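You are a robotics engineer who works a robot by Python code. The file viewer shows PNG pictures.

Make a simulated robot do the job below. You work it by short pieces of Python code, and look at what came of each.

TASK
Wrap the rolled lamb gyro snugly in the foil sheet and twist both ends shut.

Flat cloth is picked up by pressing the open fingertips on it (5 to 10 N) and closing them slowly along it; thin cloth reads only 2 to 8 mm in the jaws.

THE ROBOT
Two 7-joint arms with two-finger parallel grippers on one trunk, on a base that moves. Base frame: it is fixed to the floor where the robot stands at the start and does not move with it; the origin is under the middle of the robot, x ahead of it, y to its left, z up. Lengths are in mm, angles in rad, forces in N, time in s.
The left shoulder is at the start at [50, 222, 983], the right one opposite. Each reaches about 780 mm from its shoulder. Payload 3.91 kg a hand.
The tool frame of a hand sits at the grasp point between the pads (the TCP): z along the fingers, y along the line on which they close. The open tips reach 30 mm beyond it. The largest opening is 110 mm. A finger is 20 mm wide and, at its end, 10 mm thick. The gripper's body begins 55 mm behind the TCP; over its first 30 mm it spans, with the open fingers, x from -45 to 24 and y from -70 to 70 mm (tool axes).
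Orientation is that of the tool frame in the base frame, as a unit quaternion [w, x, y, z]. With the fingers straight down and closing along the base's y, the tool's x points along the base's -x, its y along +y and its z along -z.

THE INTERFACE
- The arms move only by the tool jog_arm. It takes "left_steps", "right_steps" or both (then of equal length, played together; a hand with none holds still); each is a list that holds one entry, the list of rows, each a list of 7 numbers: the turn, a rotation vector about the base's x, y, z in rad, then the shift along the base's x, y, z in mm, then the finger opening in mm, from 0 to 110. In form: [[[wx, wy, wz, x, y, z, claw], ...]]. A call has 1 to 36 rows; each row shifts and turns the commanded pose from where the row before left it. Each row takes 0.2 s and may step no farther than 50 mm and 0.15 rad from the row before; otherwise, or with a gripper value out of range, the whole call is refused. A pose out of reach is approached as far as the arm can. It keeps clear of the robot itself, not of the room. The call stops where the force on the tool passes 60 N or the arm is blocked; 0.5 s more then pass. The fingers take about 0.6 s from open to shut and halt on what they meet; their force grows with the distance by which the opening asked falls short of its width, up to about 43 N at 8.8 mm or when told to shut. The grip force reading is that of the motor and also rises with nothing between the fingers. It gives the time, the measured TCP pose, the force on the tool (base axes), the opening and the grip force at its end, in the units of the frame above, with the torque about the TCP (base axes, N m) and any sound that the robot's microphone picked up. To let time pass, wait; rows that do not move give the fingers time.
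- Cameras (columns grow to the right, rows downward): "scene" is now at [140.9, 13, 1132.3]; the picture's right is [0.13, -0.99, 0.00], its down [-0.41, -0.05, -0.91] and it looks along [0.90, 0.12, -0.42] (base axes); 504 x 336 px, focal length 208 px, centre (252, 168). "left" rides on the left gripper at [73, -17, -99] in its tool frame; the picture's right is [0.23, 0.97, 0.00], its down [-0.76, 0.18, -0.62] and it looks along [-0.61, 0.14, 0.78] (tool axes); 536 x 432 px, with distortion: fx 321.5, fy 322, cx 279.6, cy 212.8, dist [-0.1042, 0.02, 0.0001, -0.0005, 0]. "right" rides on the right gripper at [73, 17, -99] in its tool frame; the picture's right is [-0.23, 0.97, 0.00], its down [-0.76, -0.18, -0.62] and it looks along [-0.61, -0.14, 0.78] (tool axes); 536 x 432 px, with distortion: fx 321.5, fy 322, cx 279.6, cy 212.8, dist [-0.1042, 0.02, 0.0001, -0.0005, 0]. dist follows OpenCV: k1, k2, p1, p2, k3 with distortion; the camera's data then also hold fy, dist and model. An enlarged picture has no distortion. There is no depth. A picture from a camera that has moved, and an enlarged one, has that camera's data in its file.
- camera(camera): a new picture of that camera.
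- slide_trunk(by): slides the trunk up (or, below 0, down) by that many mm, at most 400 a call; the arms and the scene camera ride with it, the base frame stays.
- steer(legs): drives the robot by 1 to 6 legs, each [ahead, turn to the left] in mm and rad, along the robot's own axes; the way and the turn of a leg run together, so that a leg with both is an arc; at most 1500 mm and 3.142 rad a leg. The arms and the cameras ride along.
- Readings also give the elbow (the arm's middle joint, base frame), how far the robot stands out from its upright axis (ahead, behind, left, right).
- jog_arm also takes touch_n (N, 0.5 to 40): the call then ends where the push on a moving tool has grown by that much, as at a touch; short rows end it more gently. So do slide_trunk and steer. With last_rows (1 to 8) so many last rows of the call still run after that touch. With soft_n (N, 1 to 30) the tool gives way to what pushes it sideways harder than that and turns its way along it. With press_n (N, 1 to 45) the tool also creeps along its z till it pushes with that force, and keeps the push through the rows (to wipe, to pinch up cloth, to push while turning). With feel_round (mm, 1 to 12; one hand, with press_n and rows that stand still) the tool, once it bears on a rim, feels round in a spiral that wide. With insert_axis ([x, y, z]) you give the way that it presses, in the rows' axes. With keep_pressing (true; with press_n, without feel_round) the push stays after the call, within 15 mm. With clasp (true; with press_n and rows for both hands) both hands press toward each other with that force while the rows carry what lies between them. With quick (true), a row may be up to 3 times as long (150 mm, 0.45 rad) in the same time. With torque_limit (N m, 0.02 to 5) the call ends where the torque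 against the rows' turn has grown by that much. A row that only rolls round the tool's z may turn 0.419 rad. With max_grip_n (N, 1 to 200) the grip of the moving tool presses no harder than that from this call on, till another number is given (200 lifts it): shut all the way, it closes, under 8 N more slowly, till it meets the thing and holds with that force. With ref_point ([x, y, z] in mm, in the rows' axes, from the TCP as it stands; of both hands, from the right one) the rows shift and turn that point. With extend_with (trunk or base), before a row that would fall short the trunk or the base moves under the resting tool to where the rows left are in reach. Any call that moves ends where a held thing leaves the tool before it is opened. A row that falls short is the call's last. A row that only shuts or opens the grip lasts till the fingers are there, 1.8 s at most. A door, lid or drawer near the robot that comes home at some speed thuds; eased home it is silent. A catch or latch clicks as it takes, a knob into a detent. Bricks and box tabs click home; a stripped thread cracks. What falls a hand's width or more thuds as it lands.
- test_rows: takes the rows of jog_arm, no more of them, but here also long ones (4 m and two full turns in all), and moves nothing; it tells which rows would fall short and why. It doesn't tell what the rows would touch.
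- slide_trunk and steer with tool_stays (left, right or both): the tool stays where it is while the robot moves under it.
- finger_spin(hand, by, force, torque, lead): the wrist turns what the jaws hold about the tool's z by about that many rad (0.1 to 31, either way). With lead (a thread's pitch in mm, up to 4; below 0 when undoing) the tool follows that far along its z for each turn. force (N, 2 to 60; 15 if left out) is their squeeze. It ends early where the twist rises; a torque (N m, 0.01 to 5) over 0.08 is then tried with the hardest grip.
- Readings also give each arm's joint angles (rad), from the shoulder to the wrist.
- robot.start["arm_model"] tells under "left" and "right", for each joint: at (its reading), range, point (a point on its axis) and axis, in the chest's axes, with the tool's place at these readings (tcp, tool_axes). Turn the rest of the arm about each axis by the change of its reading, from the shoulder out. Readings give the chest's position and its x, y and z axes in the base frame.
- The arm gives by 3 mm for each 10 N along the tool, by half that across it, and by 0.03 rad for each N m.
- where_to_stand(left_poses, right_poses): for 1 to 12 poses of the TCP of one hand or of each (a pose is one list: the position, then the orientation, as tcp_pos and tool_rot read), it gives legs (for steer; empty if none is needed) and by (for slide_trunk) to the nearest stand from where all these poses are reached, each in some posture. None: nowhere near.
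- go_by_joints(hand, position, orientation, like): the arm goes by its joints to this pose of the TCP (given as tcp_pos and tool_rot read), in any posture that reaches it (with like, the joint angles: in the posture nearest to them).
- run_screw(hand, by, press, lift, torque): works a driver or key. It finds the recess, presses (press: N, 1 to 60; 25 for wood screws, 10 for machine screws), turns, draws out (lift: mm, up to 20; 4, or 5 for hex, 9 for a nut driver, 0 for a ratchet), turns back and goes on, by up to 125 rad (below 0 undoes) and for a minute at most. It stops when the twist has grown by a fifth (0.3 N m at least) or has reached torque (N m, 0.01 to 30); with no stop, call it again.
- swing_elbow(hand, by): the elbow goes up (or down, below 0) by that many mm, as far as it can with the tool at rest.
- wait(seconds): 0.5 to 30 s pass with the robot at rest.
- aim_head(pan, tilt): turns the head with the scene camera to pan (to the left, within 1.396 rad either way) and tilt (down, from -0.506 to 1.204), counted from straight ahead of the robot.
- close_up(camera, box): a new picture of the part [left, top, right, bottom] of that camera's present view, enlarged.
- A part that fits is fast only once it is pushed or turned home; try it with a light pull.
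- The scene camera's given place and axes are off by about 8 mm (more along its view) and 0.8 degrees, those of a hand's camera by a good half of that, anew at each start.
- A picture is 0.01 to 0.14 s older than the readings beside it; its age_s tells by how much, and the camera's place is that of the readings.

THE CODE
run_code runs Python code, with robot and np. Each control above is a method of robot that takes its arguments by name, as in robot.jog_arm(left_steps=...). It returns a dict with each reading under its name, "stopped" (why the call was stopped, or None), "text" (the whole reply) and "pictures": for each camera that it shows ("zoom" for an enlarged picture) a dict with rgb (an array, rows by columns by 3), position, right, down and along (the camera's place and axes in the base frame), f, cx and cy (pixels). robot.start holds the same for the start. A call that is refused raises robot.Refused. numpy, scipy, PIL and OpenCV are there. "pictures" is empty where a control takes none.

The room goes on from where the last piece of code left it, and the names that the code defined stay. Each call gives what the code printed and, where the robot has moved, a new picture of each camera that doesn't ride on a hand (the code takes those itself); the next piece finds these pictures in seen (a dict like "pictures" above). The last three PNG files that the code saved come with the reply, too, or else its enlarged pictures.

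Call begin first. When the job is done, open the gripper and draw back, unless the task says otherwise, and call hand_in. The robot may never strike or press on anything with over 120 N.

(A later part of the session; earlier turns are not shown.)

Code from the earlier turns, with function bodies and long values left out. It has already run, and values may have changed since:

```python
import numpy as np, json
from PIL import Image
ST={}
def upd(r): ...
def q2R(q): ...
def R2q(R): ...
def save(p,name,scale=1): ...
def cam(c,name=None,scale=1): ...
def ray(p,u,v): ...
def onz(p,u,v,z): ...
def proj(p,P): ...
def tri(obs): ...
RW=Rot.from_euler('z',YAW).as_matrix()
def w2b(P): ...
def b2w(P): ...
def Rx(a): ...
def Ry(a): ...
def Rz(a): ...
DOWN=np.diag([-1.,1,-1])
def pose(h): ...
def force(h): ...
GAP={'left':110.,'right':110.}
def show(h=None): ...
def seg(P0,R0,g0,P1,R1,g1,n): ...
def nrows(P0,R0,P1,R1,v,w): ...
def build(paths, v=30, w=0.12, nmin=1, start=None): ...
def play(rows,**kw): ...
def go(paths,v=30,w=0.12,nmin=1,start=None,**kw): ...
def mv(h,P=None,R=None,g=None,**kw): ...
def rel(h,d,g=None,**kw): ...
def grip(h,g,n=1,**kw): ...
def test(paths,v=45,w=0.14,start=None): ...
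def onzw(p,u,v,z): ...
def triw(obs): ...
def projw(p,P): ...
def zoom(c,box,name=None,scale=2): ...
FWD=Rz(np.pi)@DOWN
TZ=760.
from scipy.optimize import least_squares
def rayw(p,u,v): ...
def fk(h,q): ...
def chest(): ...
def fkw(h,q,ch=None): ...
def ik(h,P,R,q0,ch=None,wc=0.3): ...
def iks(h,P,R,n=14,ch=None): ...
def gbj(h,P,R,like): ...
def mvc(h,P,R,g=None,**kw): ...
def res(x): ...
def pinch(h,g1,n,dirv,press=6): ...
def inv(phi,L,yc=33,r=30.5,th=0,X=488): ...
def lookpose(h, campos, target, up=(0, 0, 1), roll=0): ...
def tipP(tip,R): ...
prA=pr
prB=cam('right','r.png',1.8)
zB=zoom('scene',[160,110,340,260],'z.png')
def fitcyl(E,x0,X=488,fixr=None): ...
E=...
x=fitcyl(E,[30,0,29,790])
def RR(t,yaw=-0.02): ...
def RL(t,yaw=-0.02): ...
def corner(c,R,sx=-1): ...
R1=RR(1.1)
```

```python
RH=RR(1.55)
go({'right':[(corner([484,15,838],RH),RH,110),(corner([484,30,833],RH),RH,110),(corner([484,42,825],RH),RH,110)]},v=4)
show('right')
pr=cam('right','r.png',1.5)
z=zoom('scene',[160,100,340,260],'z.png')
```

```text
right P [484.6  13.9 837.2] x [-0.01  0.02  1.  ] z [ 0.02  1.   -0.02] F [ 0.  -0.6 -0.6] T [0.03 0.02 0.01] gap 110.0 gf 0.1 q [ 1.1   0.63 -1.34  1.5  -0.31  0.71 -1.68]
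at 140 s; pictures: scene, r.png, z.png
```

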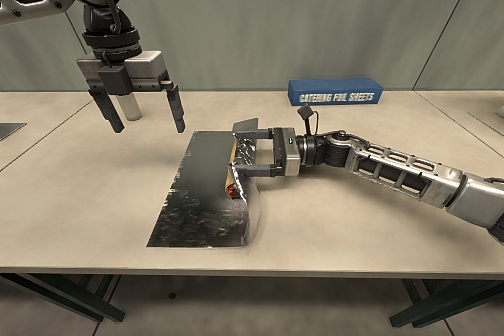

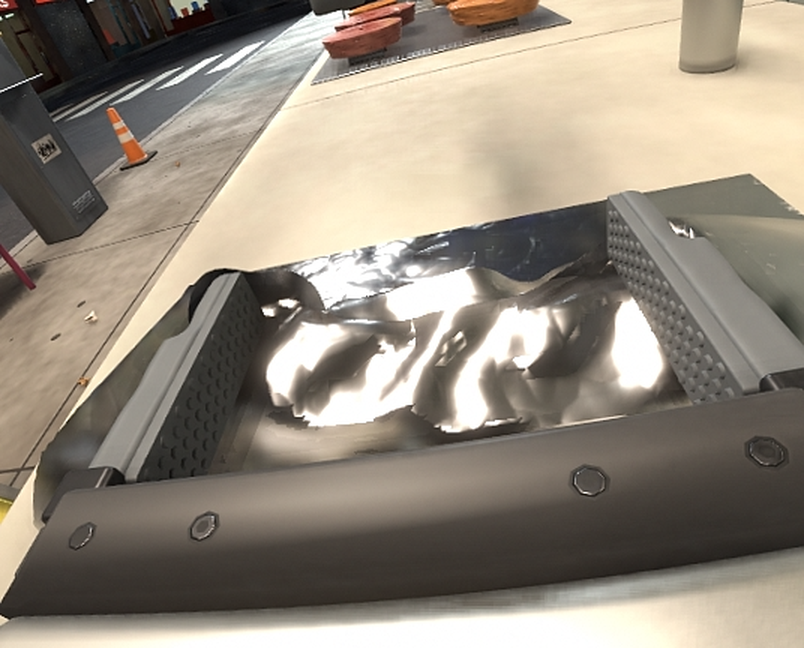

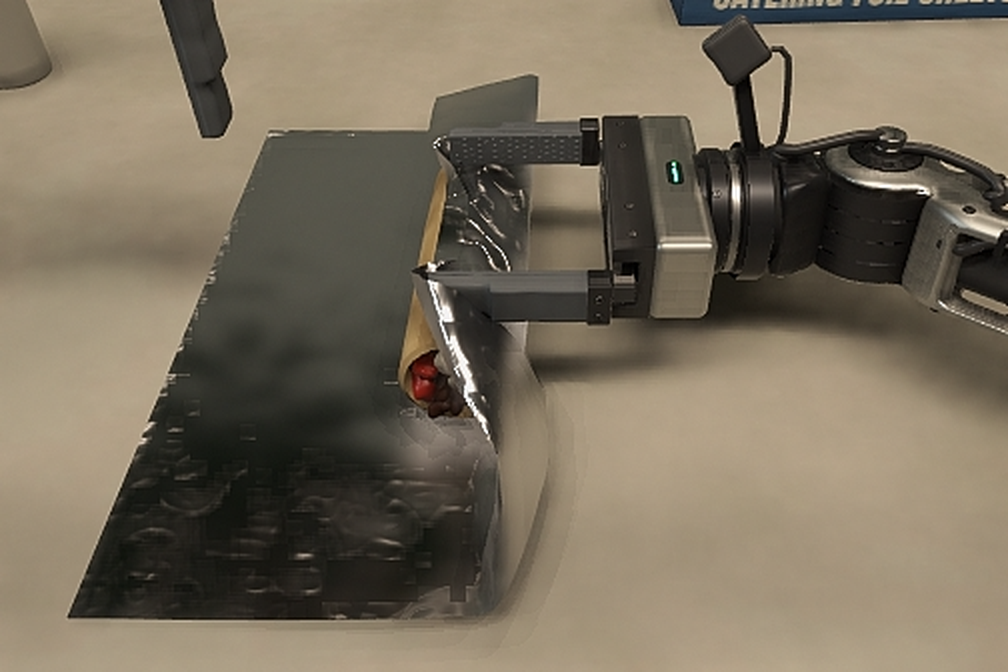

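```python
def settle(h,d,fmax,n=12,ax=2,sg=1):
    for i in range(n):
        r=play({h:[[0,0,0,*(RW@np.array(d,float)),GAP[h]]]+[[0,0,0,0,0,0,GAP[h]]]*3})
        print(pose(h)[0].round(1),force(h).round(1),(RW.T@np.array(ST[h+'_torque'])).round(2))
        if sg*force(h)[ax]>fmax: break
settle('right',[0,0,-1.5],3.5)
pr=cam('right','r.png',1.5)
z=zoom('scene',[160,100,340,260],'z.png')
```

```text
[483.5  11.8 835.5] [-0.7 -0.7  0. ] [ 0.01 -0.04  0.04]
[483.6  12.9 834.9] [-0.2 -0.2  0.2] [-0.04 -0.01 -0.01]
[484.7  13.5 832.5] [0.6 0.3 3.3] [0.02 0.14 0.04]
[484.7  13.4 832.2] [-0.4 -0.9  3.4] [0.02 0.26 0.02]
[484.5  11.7 832. ] [ 1.  -0.6  5.9] [ 0.07  0.36 -0.01]
at 144 s; pictures: scene, r.png, z.png
```

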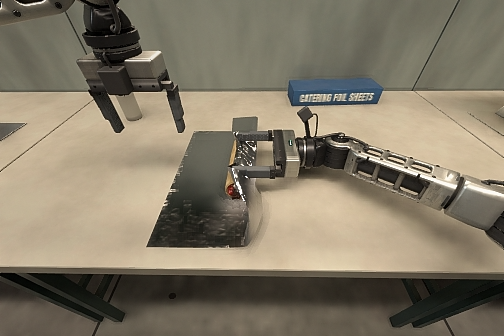

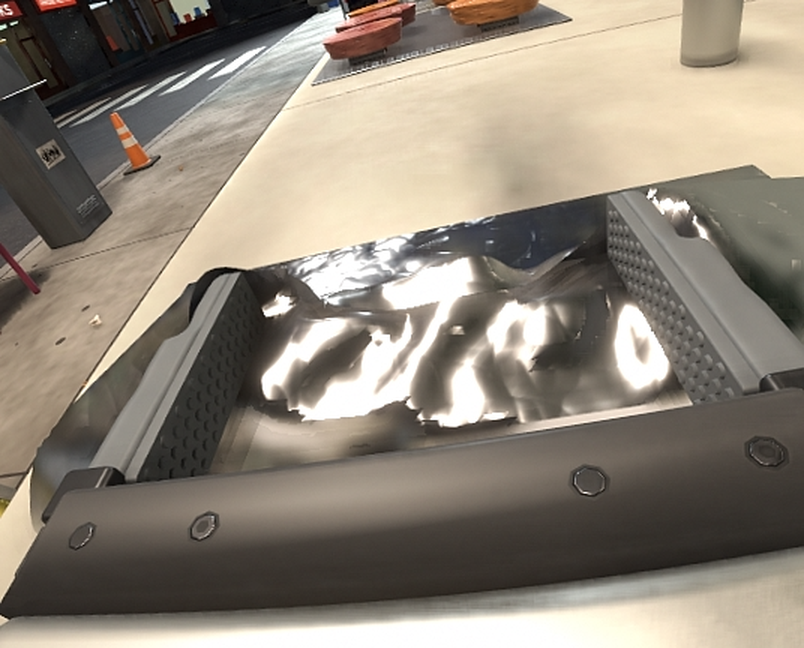

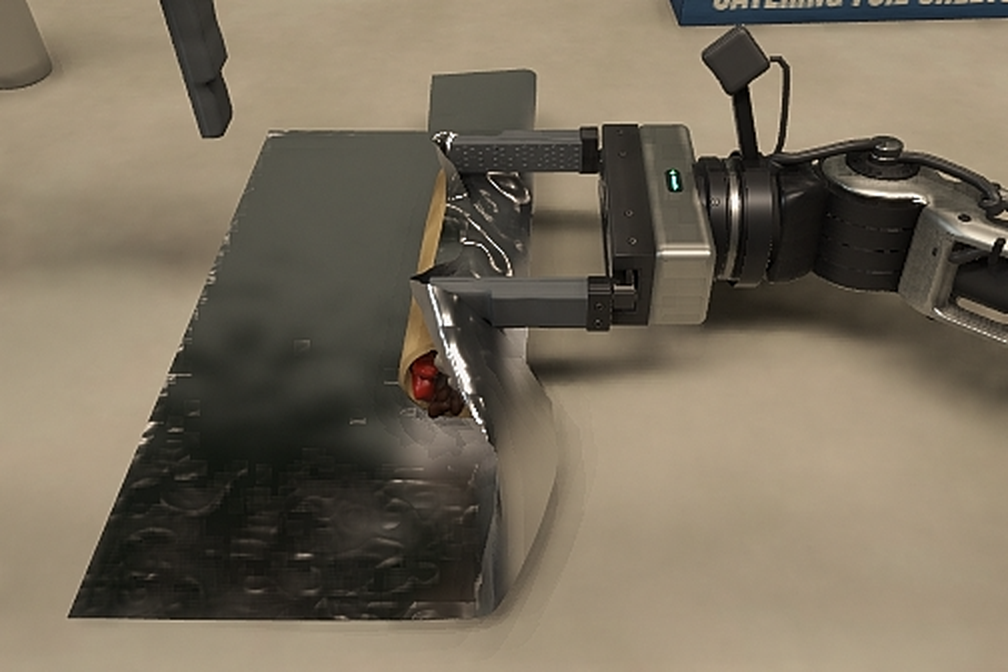

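```python
def turn(h,rv,n=2,d=(0,0,0),**kw):
    return play({h:[[*(RW@np.array(rv,float)/n),*(RW@np.array(d,float)/n),GAP[h]]]*n},**kw)
turn('right',[0,0.04,0],d=[0,0,-1.5]); upd(robot.wait(seconds=0.6)); show('right')
go({'left':[([470,230,900],RL(0.6),110),([470,170,860],RL(1.3),110)]})
show('left')
pl=cam('left','l.png',1.8)
```

```text
right P [485.   12.5 831.1] x [0.02 0.01 1.  ] z [ 0.02  1.   -0.02] F [-0.4 -0.9  6.8] T [ 0.04 -0.35  0.01] gap 110.0 gf 0.0 q [ 1.08  0.62 -1.34  1.48 -0.3   0.72 -1.68]
left P [471.4 170.1 860.1] x [-0.01 -0.27  0.96] z [-0.01 -0.96 -0.27] F [ 1.  -0.2 -0.7] T [-0.01  0.01  0.  ] gap 109.9 gf 0.1 q [ 1.19  1.02 -1.28  1.53 -0.48  1.11 -1.49]
at 150 s; pictures: scene, l.png
```

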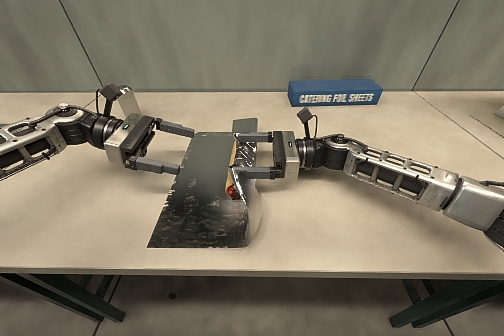

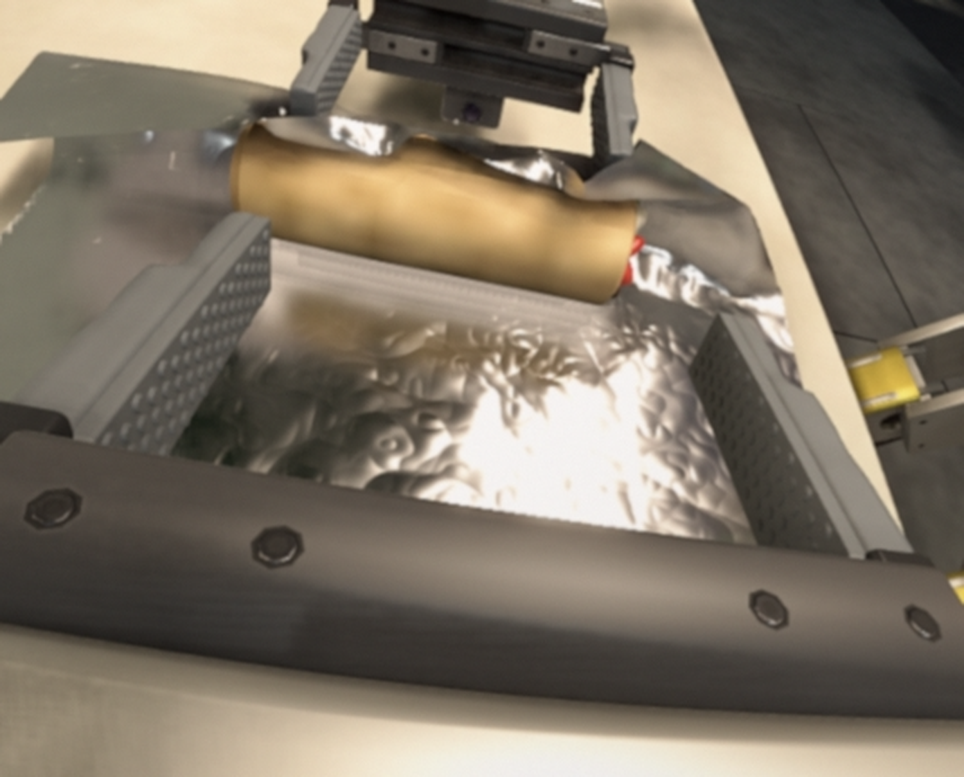

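```python
turn('right',[0,-0.02,0],d=[0,0,0]); upd(robot.wait(seconds=0.6)); show('right')
z=zoom('scene',[205,140,295,255],'z.png')
print(z['rgb'].shape)
z2=zoom('scene',[160,100,340,260])
print(triw([(pl,748/1.8,208/1.8),(z2,490/2,445/2)]))
print(triw([(pl,640/1.8,141/1.8),(z2,413/2,279/2)]))
go({'left':[([370,130,880],RL(1.1),110)]})
pl2=cam('left','l.png',1.8)
```

```text
right P [485.   12.3 831.1] x [0.02 0.02 1.  ] z [ 0.02  1.   -0.02] F [0.2 0.2 7.1] T [ 0.09  0.09 -0.03] gap 110.0 gf 0.0 q [ 1.08  0.62 -1.34  1.48 -0.3   0.72 -1.68]
(336, 504, 3)
(array([347.24,  10.49, 813.24]), array([0.1, 0.1]))
(array([418.78,  42.85, 845.82]), array([5., 5.]))
at 152 s; pictures: scene, z.png, l.png
```

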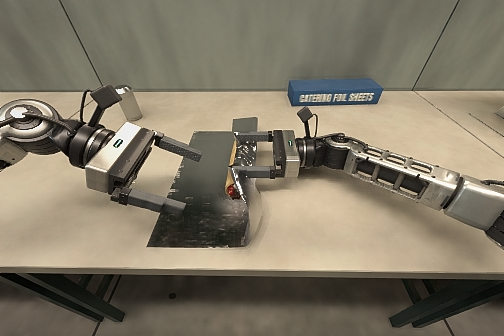

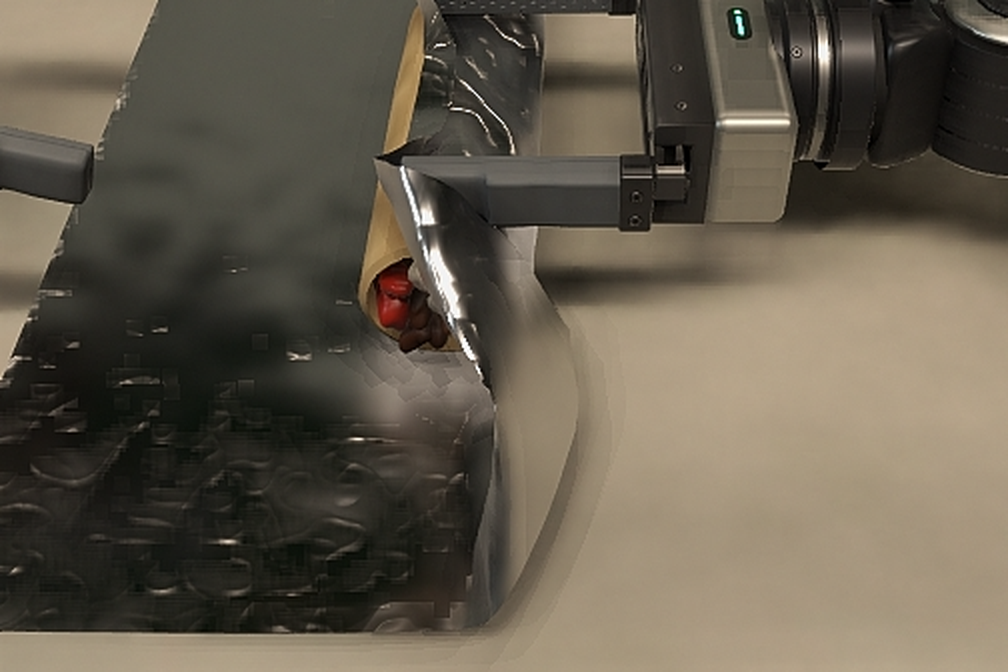

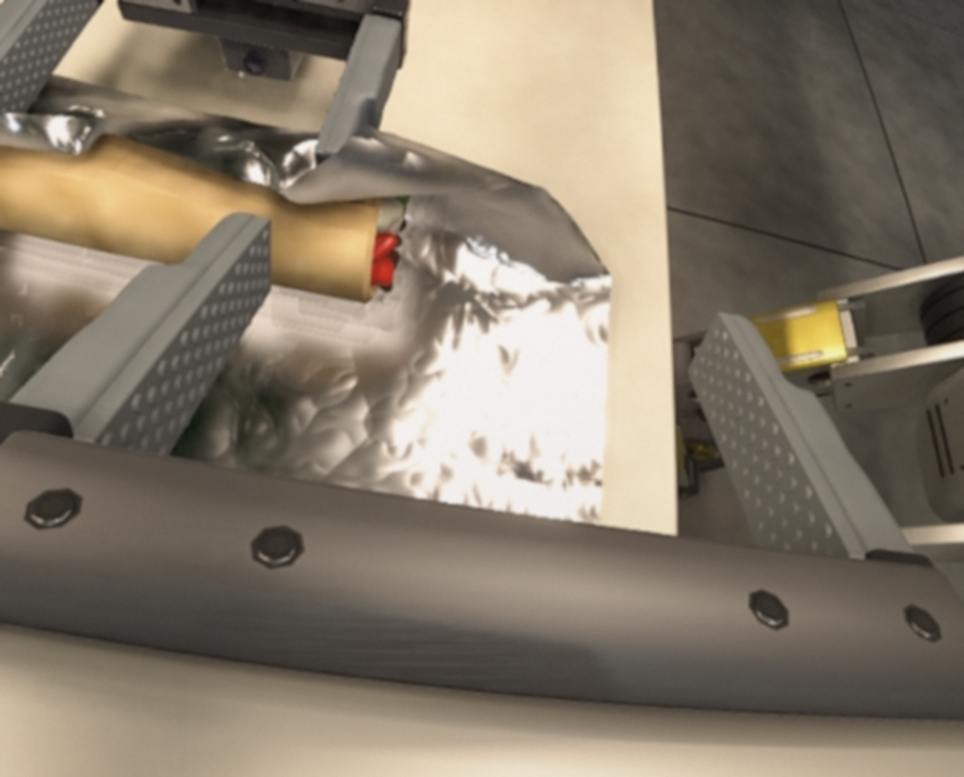

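```python
pth={'left':[([350,150,920],Rz(-np.pi/2)@FWD,40),([340,60,920],DOWN,40),([335,0,890],DOWN,110)]}
test(pth)
go(pth); show('left')
pl3=cam('left'); Image.fromarray(pl3['rgb'][::-1,::-1]).resize((965,778),Image.LANCZOS).save('l.png')
```

```text
every row is in reach
left P [334.1  -0.6 888.4] x [-1.  0. -0.] z [ 0.    0.01 -1.  ] F [ 0.3 -0.  -0.3] T [-0.01 -0.02  0.02] gap 110.0 gf 0.1 q [ 1.78  0.27 -1.46  1.89 -1.33  1.67 -1.51]
at 158 s; pictures: scene, l.png
```

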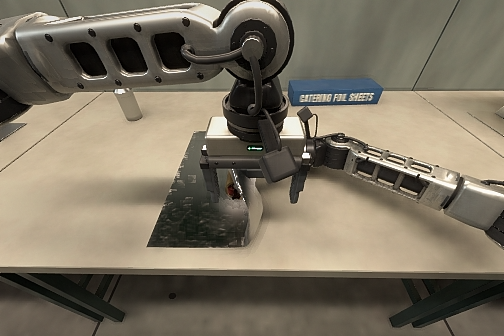

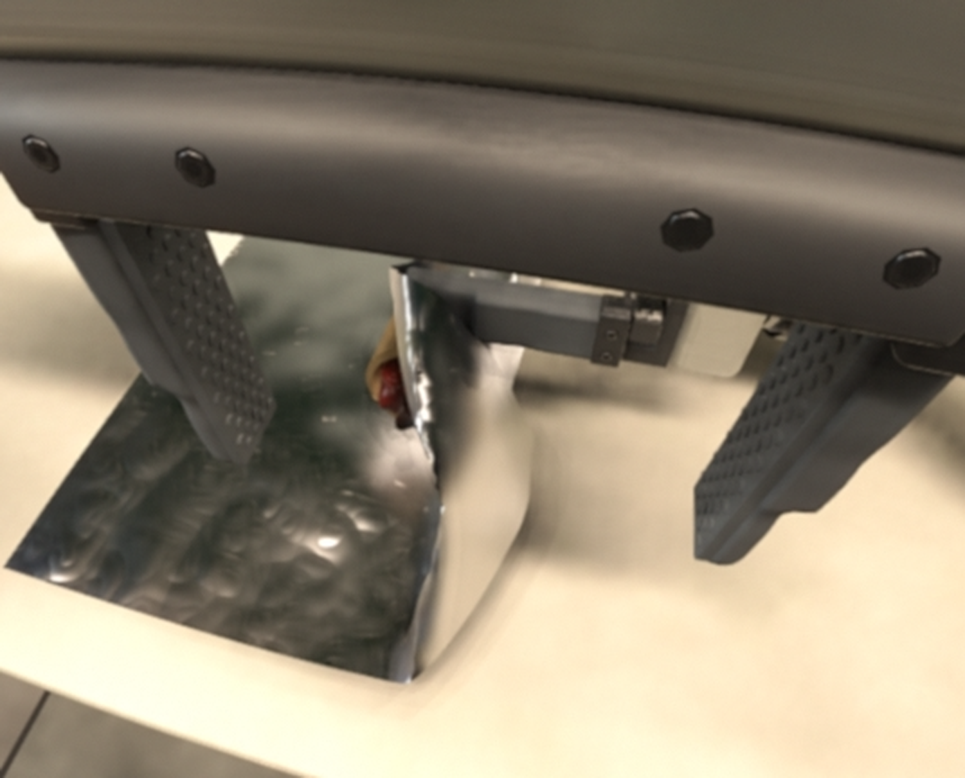

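```python
go({'left':[([340,120,930],DOWN,110),([400,220,900],RL(0.6),110)]})
go({'right':[(corner([484,40,830],RH),RH,110),(corner([484,15,838],RH),RH,110),(corner([484,0,850],RR(1.5),1),RR(1.5),110),(corner([484,-25,832],RR(1.4),1),RR(1.4),110),(corner([484,-38,812],RR(1.3),1),RR(1.3),110)]},v=6)
show('right')
pr=cam('right','r.png',1.5)
z=zoom('scene',[160,100,340,260],'z.png')
```

```text
right P [483.1 -70.1 806.3] x [0.   0.27 0.96] z [ 0.02  0.96 -0.27] F [-0.6 -0.5 -0.9] T [0.   0.02 0.  ] gap 110.0 gf 0.1 q [ 1.23  0.83 -1.49  1.55 -0.44  0.8  -1.56]
at 167 s; pictures: scene, r.png, z.png
```

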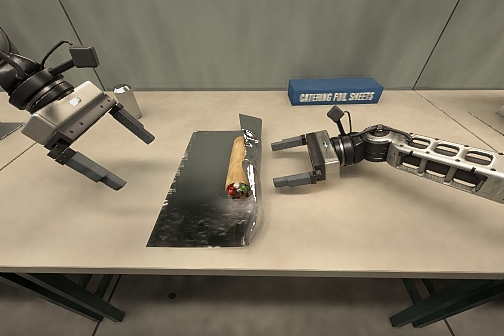

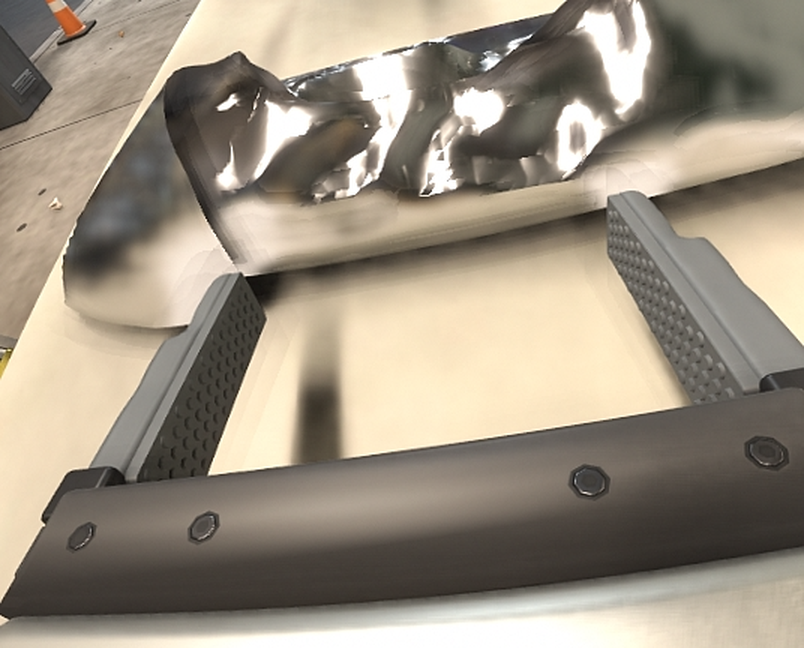

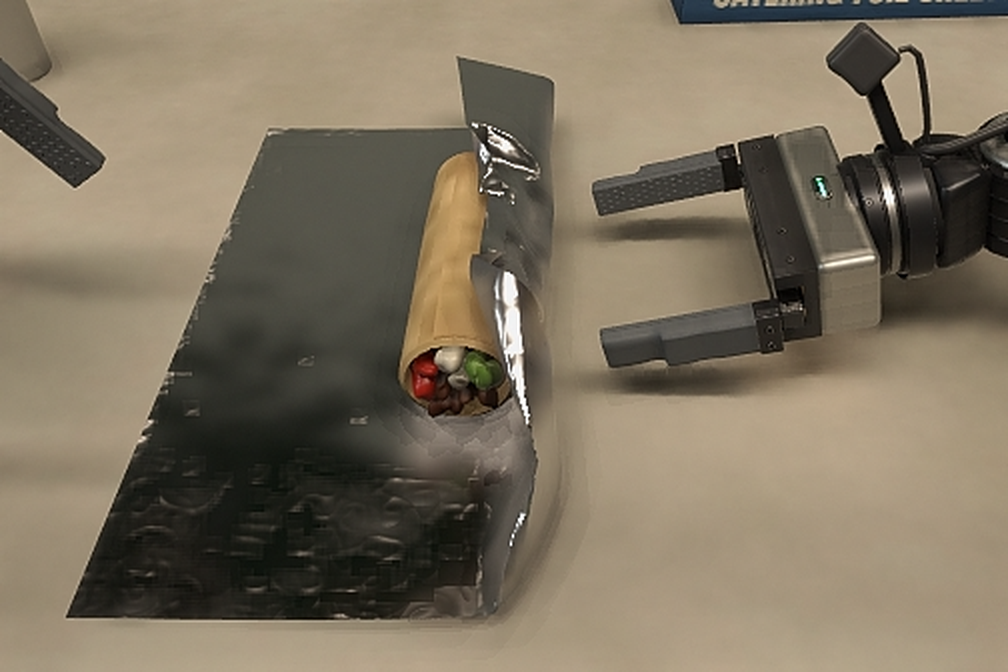

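```python
prC=pr
go({'right':[([480,-110,860],RR(1.0),110),([440,-70,880],FWD,110)]},v=20)
show('right')
prD=cam('right','r0.png',1.8)
go({'right':[([445,-85,835],Ry(0.45)@FWD,110)]},v=20)
show('right')
prE=cam('right','r.png',1.8)
```

```text
right P [440.1 -67.6 879.7] x [ 1. -0. -0.] z [-0. -0. -1.] F [ 0.2  1.4 -0.3] T [-0.02  0.    0.  ] gap 110.0 gf 0.1 q [ 2.28  0.28 -2.23  1.65 -0.87  1.19  1.  ]
right P [445.3 -87.1 835.8] x [ 0.9   0.   -0.43] z [-0.43  0.01 -0.9 ] F [1.  0.4 0.3] T [ 0.01  0.03 -0.03] gap 110.0 gf 0.0 q [ 1.97  0.25 -2.18  1.27 -0.7   1.56  0.76]
at 172 s; pictures: scene, r0.png, r.png
```

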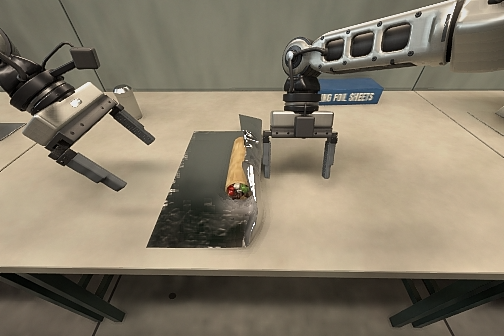

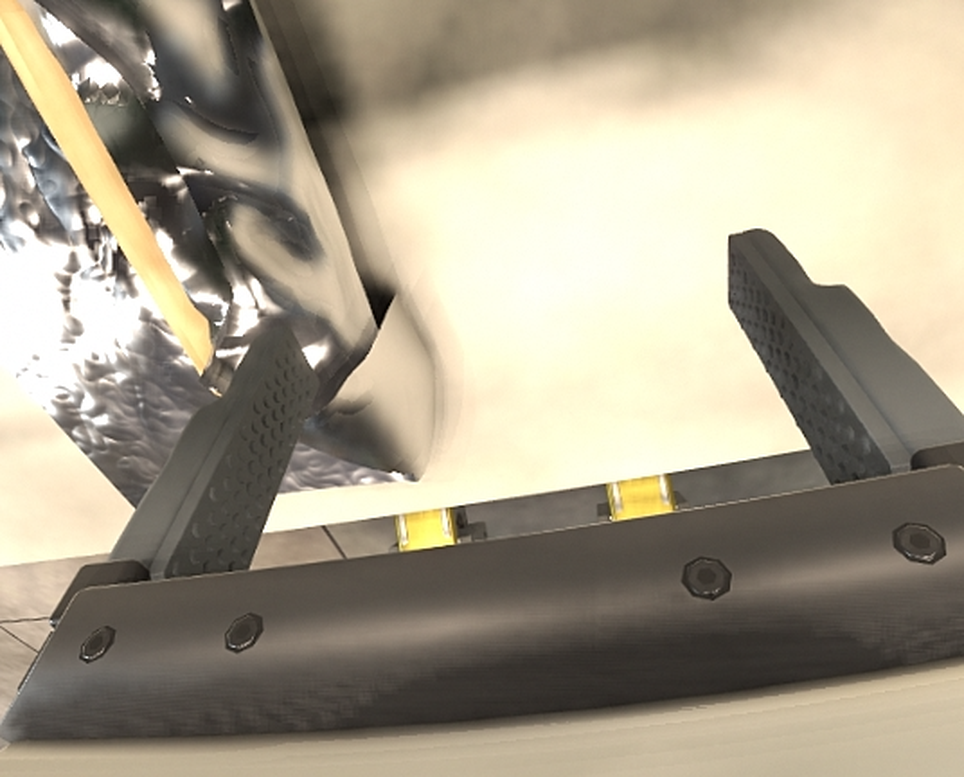

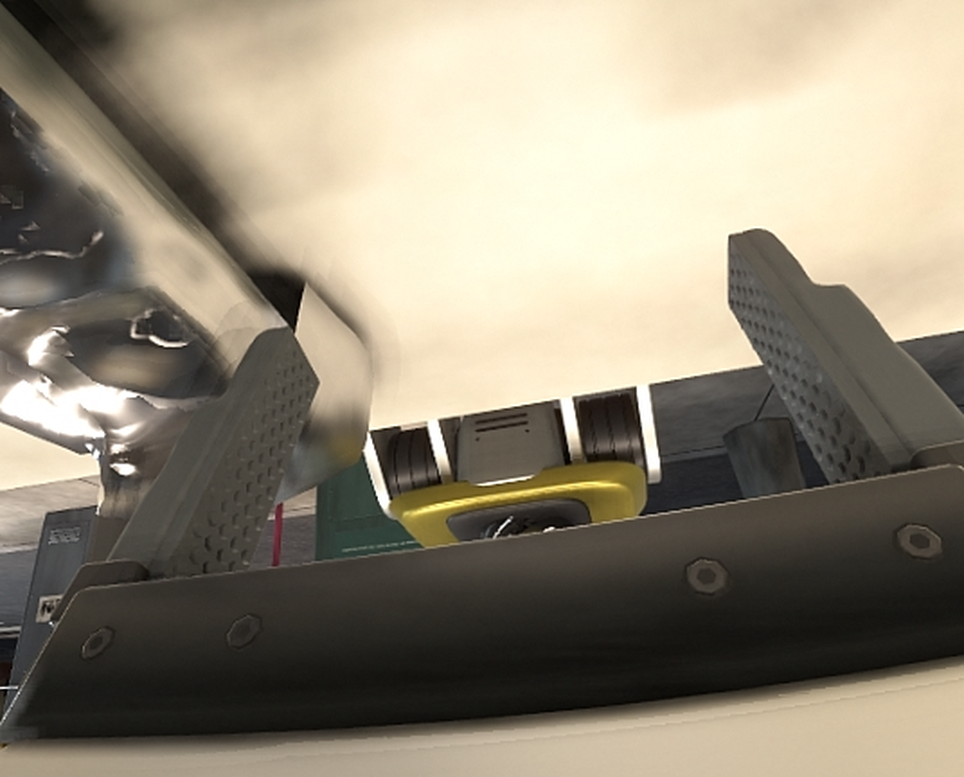

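```python
print('corner',triw([(prD,395/1.8,294/1.8),(prE,306/1.8,283/1.8)]))
print(onzw(prD,395/1.8,294/1.8,762),onzw(prE,306/1.8,283/1.8,762),onzw(prC,243/1.5,272/1.5,762))
# edge line in prC: (243,272)->(205,215)->(170,130)->(166,75)
for uv in [(225,245),(205,215),(185,170),(168,125),(166,78),(240,52)]:
    o,d=rayw(prC,uv[0]/1.5,uv[1]/1.5)
    print(uv,[( (o+d*(y-o[1])/d[1]).round(0), (projw(prD,o+d*(y-o[1])/d[1])[0]*1.8).round(0)) for y in (-20,-10,0,10,20)])
go({'right':[([450,-75,850],Ry(0.2)@FWD,110)]},v=20)
go({'right':[([455,-35,885],Ry(0.2)@FWD,110)]},v=20)
prF=cam('right','r.png',1.8)
```

```text
corner (array([404.92, -13.73, 766.1 ]), array([0.6, 0.6]))
[402.54 -12.87 762.  ] [400.38 -10.24 762.  ] [396.01   5.57 762.  ]
(225, 245) [(array([414., -20., 801.]), array([387., 317.])), (array([407., -10., 792.]), array([372., 325.])), (array([401.,   0., 784.]), array([359., 332.])), (array([394.,  10., 776.]), array([346., 339.])), (array([388.,  20., 768.]), array([335., 345.]))]
(205, 215) [(array([415., -20., 815.]), array([380., 338.])), (array([408., -10., 808.]), array([364., 347.])), (array([402.,   0., 801.]), array([349., 355.])), (array([395.,  10., 794.]), array([336., 362.])), (array([389.,  20., 786.]), array([324., 368.]))]
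(185, 170) [(array([418., -20., 833.]), array([366., 360.])), (array([412., -10., 827.]), array([348., 370.])), (array([406.,   0., 821.]), array([332., 379.])), (array([400.,  10., 815.]), array([318., 388.])), (array([394.,  20., 810.]), array([304., 395.]))]
(168, 125) [(array([422., -20., 847.]), array([352., 380.])), (array([416., -10., 843.]), array([332., 391.])), (array([410.,   0., 838.]), array([314., 402.])), (array([405.,  10., 834.]), array([298., 411.])), (array([399.,  20., 829.]), array([284., 420.]))]
(166, 78) [(array([430., -20., 859.]), array([332., 387.])), (array([424., -10., 856.]), array([310., 400.])), (array([419.,   0., 852.]), array([290., 411.])), (array([414.,  10., 849.]), array([272., 422.])), (array([408.,  20., 845.]), array([256., 431.]))]
(240, 52) [(array([451., -20., 860.]), array([296., 322.])), (array([447., -10., 856.]), array([271., 334.])), (array([444.,   0., 853.]), array([248., 345.])), (array([440.,  10., 849.]), array([227., 355.])), (array([437.,  20., 846.]), array([209., 364.]))]
at 174 s; pictures: scene, r.png
```

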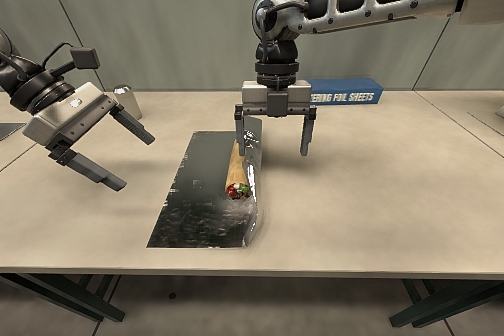

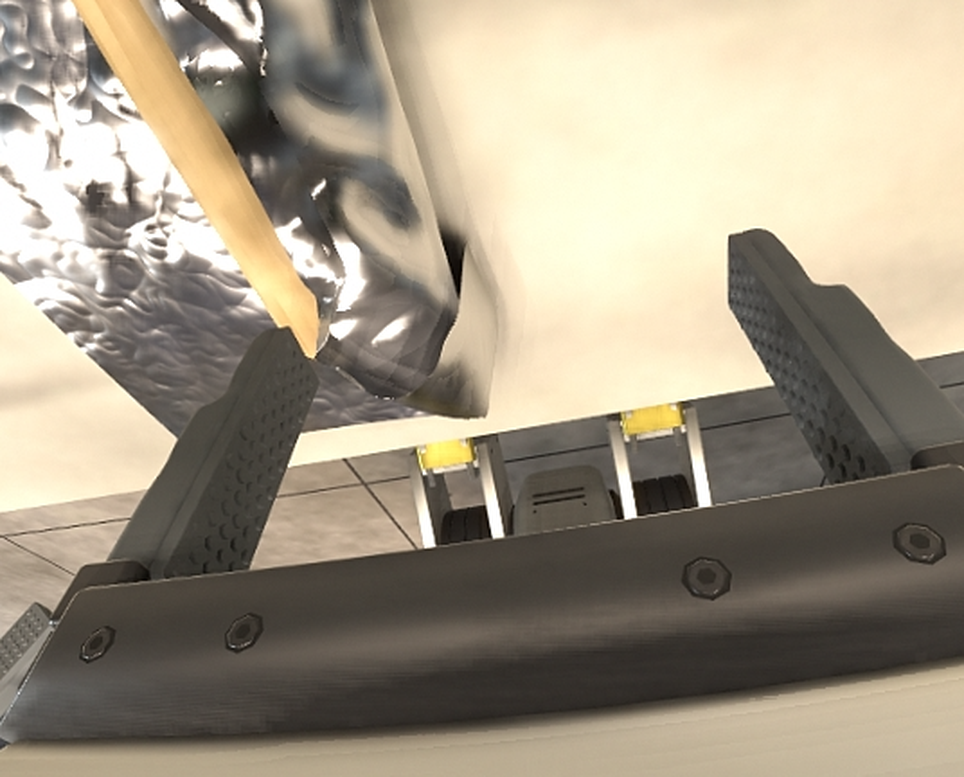

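```python
RI=Rz(0.0)@Ry(0.8)@FWD
pth={'right':[([470,-70,885],Ry(0.4)@FWD,60),(tipP([450,-48,850],RI),RI,60)]}
test({'right':pth['right']+[(tipP([395,-40,800],RI),RI,60)]})
go(pth,v=20); show('right')
prG=cam('right','r.png',1.8)
```

```text
right hand would fall short: row 5 (row 5: joint 3, 6 at its end (1 is at the shoulder); short by 5.0 mm and 0.07 rad; another posture of the arm reaches the last pose; with extend_with the robot looks for a place from which the rows are in reach)
right P [470.6 -53.5 871. ] x [ 0.75  0.   -0.66] z [-0.66  0.   -0.75] F [ 0.9 -0.5  0.1] T [-0.05  0.03  0.01] gap 85.0 gf 0.1 q [ 1.88 -0.14 -2.55  0.59 -0.2   2.02  0.49]
at 176 s; pictures: scene, r.png
```

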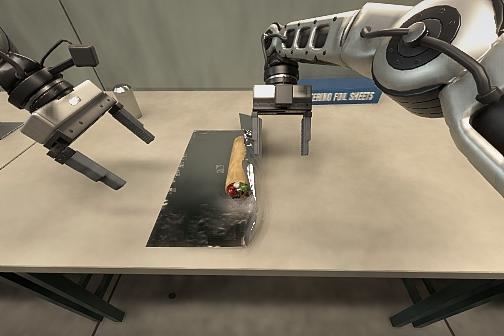

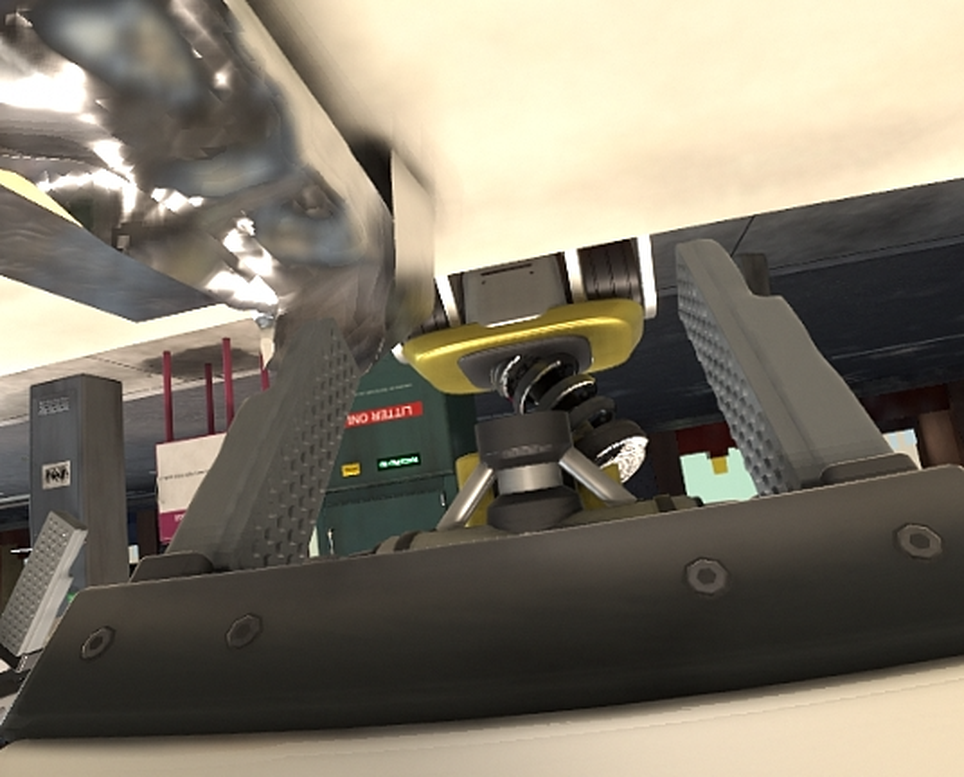

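```python
GAP['right']=85
def onxw(p,u,v,x):
    o,d=rayw(p,u,v); return o+d*(x-o[0])/d[0]
print('edge',[onxw(prG,u/1.8,v/1.8,x).round(0) for u,v,x in [(392,150,405),(393,215,407),(395,265,408),(390,320,410),(380,360,412),(365,372,414),(265,322,435)]])
zz=zoom('right',[120,60,300,230],'z.png',1.7)
for t,yw in [(0.6,0),(0.7,-0.3),(0.8,-0.4),(0.9,-0.5),(0.9,-0.3)]:
    R=Rz(yw)@Ry(t)@FWD
    print(t,yw,R[:,2].round(2),[ (lambda s:(s[0].round(2),round(s[1],1),round(s[2],2)))(ik('right',tipP(p,R),R,np.array(ST['right_joint angles']))) for p in ([440,-40,840],)])
```

```text
edge [array([405., -14., 766.]), array([407., -12., 794.]), array([408., -11., 814.]), array([410.,  -8., 834.]), array([412.,  -4., 847.]), array([414.,   1., 851.]), array([435.,  24., 835.])]
0.6 0 [-0.56  0.   -0.83] [(array([ 1.81,  0.07, -1.94,  0.88, -0.74,  1.89,  0.8 ]), np.float64(0.1), np.float64(0.11))]
0.7 -0.3 [-0.62  0.19 -0.76] [(array([ 1.75,  0.17, -1.88,  0.91, -0.66,  1.85,  1.05]), np.float64(0.1), np.float64(0.16))]
0.8 -0.4 [-0.66  0.28 -0.7 ] [(array([ 1.71,  0.19, -1.85,  0.86, -0.6 ,  1.86,  1.11]), np.float64(0.1), np.float64(0.14))]
0.9 -0.5 [-0.69  0.38 -0.62] [(array([ 1.66,  0.23, -1.81,  0.85, -0.54,  1.86,  1.18]), np.float64(0.1), np.float64(0.15))]
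0.9 -0.3 [-0.75  0.23 -0.62] [(array([ 1.72,  0.03, -2.12,  0.63, -0.36,  2.01,  0.9 ]), np.float64(0.5), np.float64(0.0))]
at 177 s; pictures: z.png
```

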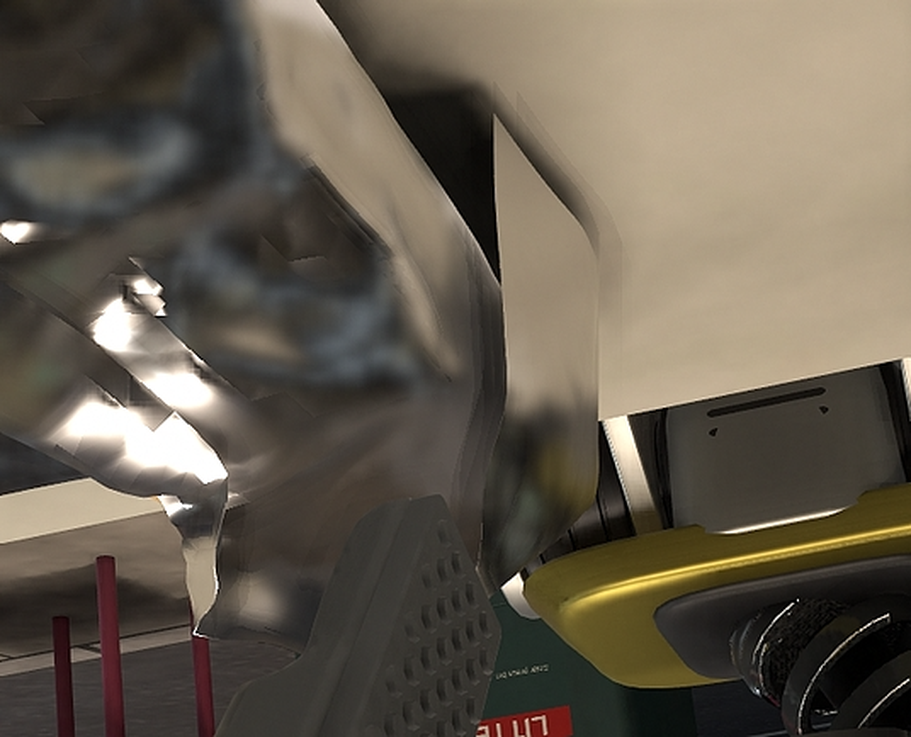

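```python
def fing(tip,R,g,side): return np.array(tip,float)-30*R[:,2]-side*(g/2+5)*R[:,1]
RI=Rz(-0.4)@Ry(0.8)@FWD
go({'right':[(fing([455,-12,858],RI,50,-1),RI,50)]},v=10,w=0.06)
mvc('right',fing([428,0,840],RI,50,-1),RI,50,v=6); show('right')
prH=cam('right','r.png',1.8)
z=zoom('scene',[205,130,315,250],'z.png')
```

```text
right P [436.7 -36.3 862.7] x [ 0.64 -0.27 -0.72] z [-0.66  0.28 -0.7 ] F [-0.3 -0.2  0.8] T [ 0.01 -0.02  0.  ] gap 50.3 gf 0.1 q [ 1.91  0.15 -2.24  1.04 -0.25  1.68  1.  ]
at 182 s; pictures: scene, r.png, z.png
```

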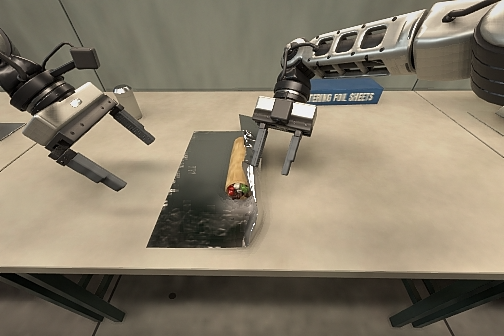

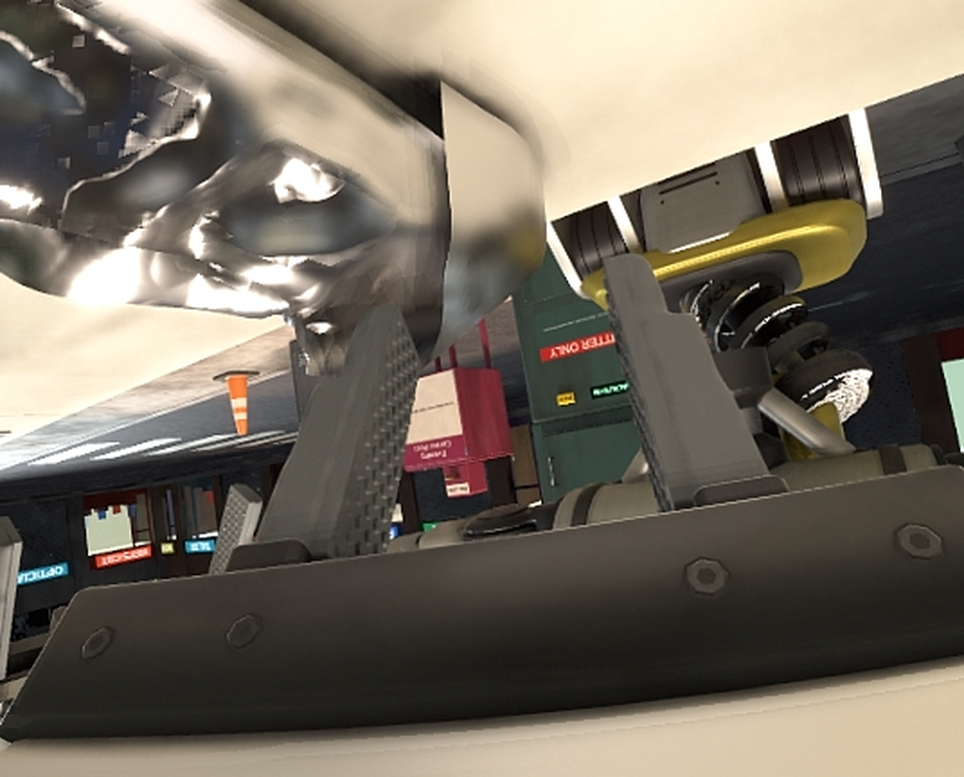

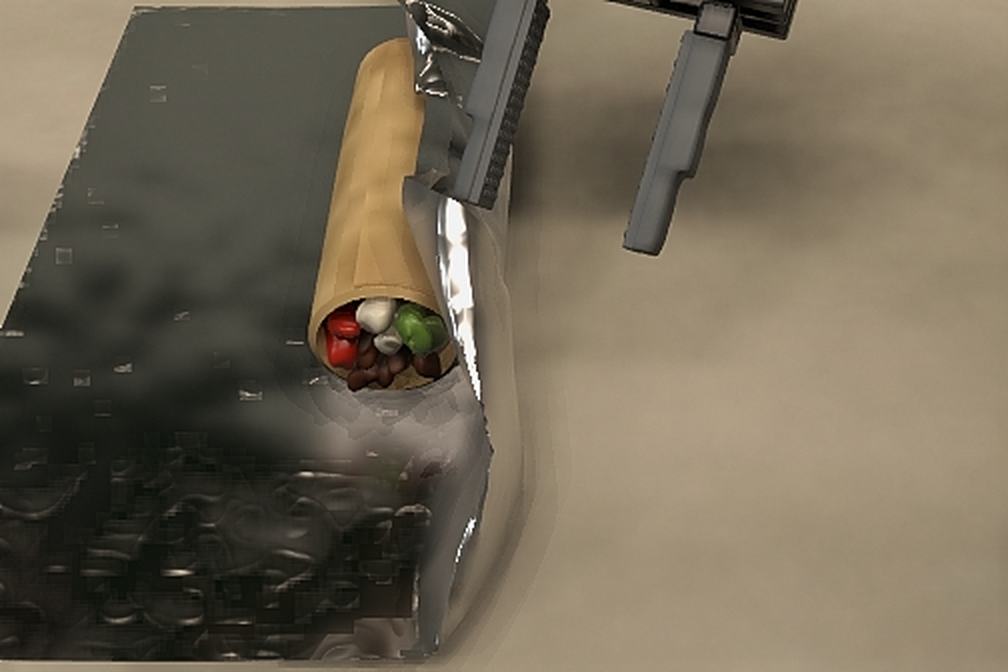

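```python
go({'right':[(fing([418,1,829],RI,50,-1),RI,50),(fing([406,0,821],RI,50,-1),RI,50),(fing([394,-2,813],RI,50,-1),RI,50)]},v=3); show('right')
prH=cam('right','r.png',1.8)
z=zoom('scene',[205,130,315,250],'z.png')
```

```text
right P [400.5 -38.5 834.6] x [ 0.64 -0.27 -0.72] z [-0.66  0.28 -0.7 ] F [ 0.3  0.1 -0.5] T [-0.01  0.02 -0.03] gap 50.3 gf 0.0 q [ 1.9   0.25 -2.19  1.28 -0.34  1.53  1.07]
at 185 s; pictures: scene, r.png, z.png
```

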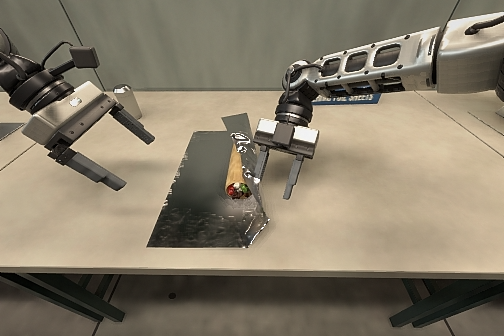

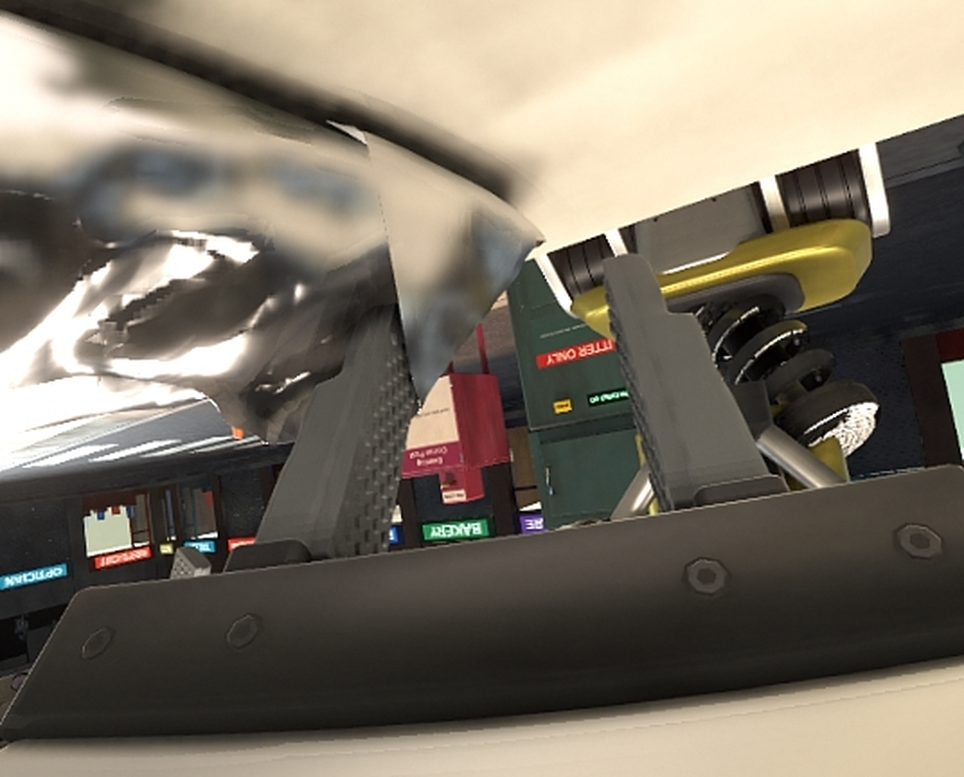

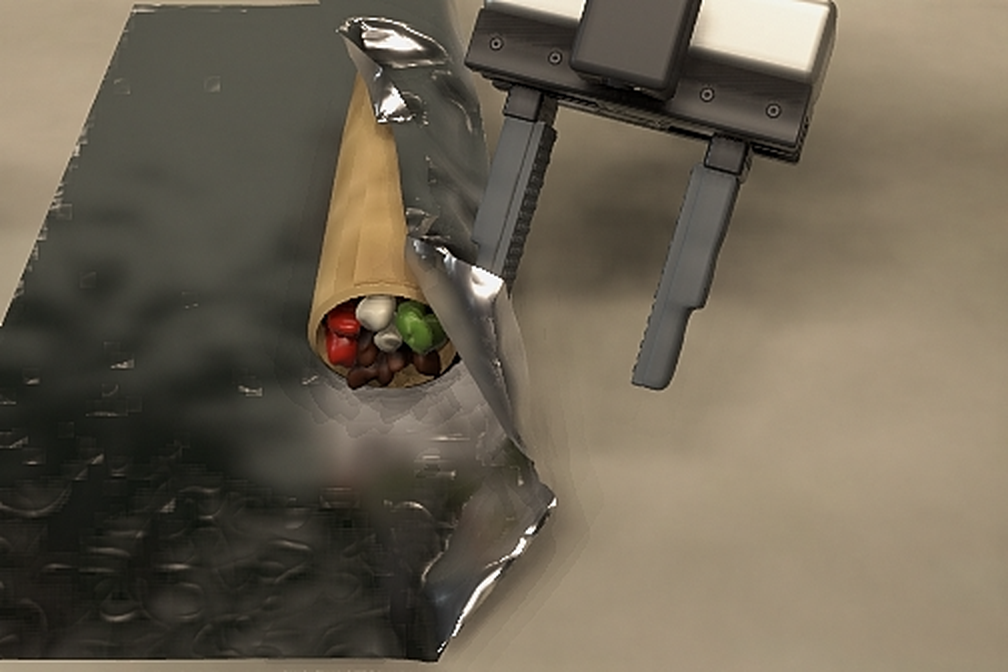

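```python
go({'right':[(fing([391,-8,811],RI,0,-1),RI,0)]},nmin=8)
grip('right',0,n=4); show('right')
P0,R0=pose('right'); tip0=P0+30*R0[:,2]; print(tip0)
pth={'right':[(tipP(t,RI@Rz(a)),RI@Rz(a),0) for t,a in [([381,-20,815],0.45),([370,-28,823],0.9),([360,-30,833],1.35),([352,-26,842],1.7)]]}
test(pth)
go(pth,v=4,w=0.08); show('right')
prH=cam('right','r.png',1.5)
z=zoom('scene',[195,120,325,260],'z.png')
```

```text
right P [409.9 -20.2 830.7] x [ 0.64 -0.27 -0.72] z [-0.67  0.28 -0.69] F [0.4 0.8 0.2] T [ 0.03 -0.02  0.  ] gap 1.6 gf 26.6 q [ 1.86  0.18 -2.17  1.18 -0.33  1.56  1.07]
[389.83 -11.9  809.96]
every row is in reach
right P [371.8 -34.2 865.2] x [-0.46 -0.88  0.09] z [-0.66  0.28 -0.69] F [ 0.7  0.4 -0.2] T [ 0.02 -0.01  0.  ] gap 1.6 gf 26.5 q [ 2.08  0.23 -2.32  1.43 -0.17  1.47  2.72]
at 194 s; pictures: scene, r.png, z.png
```

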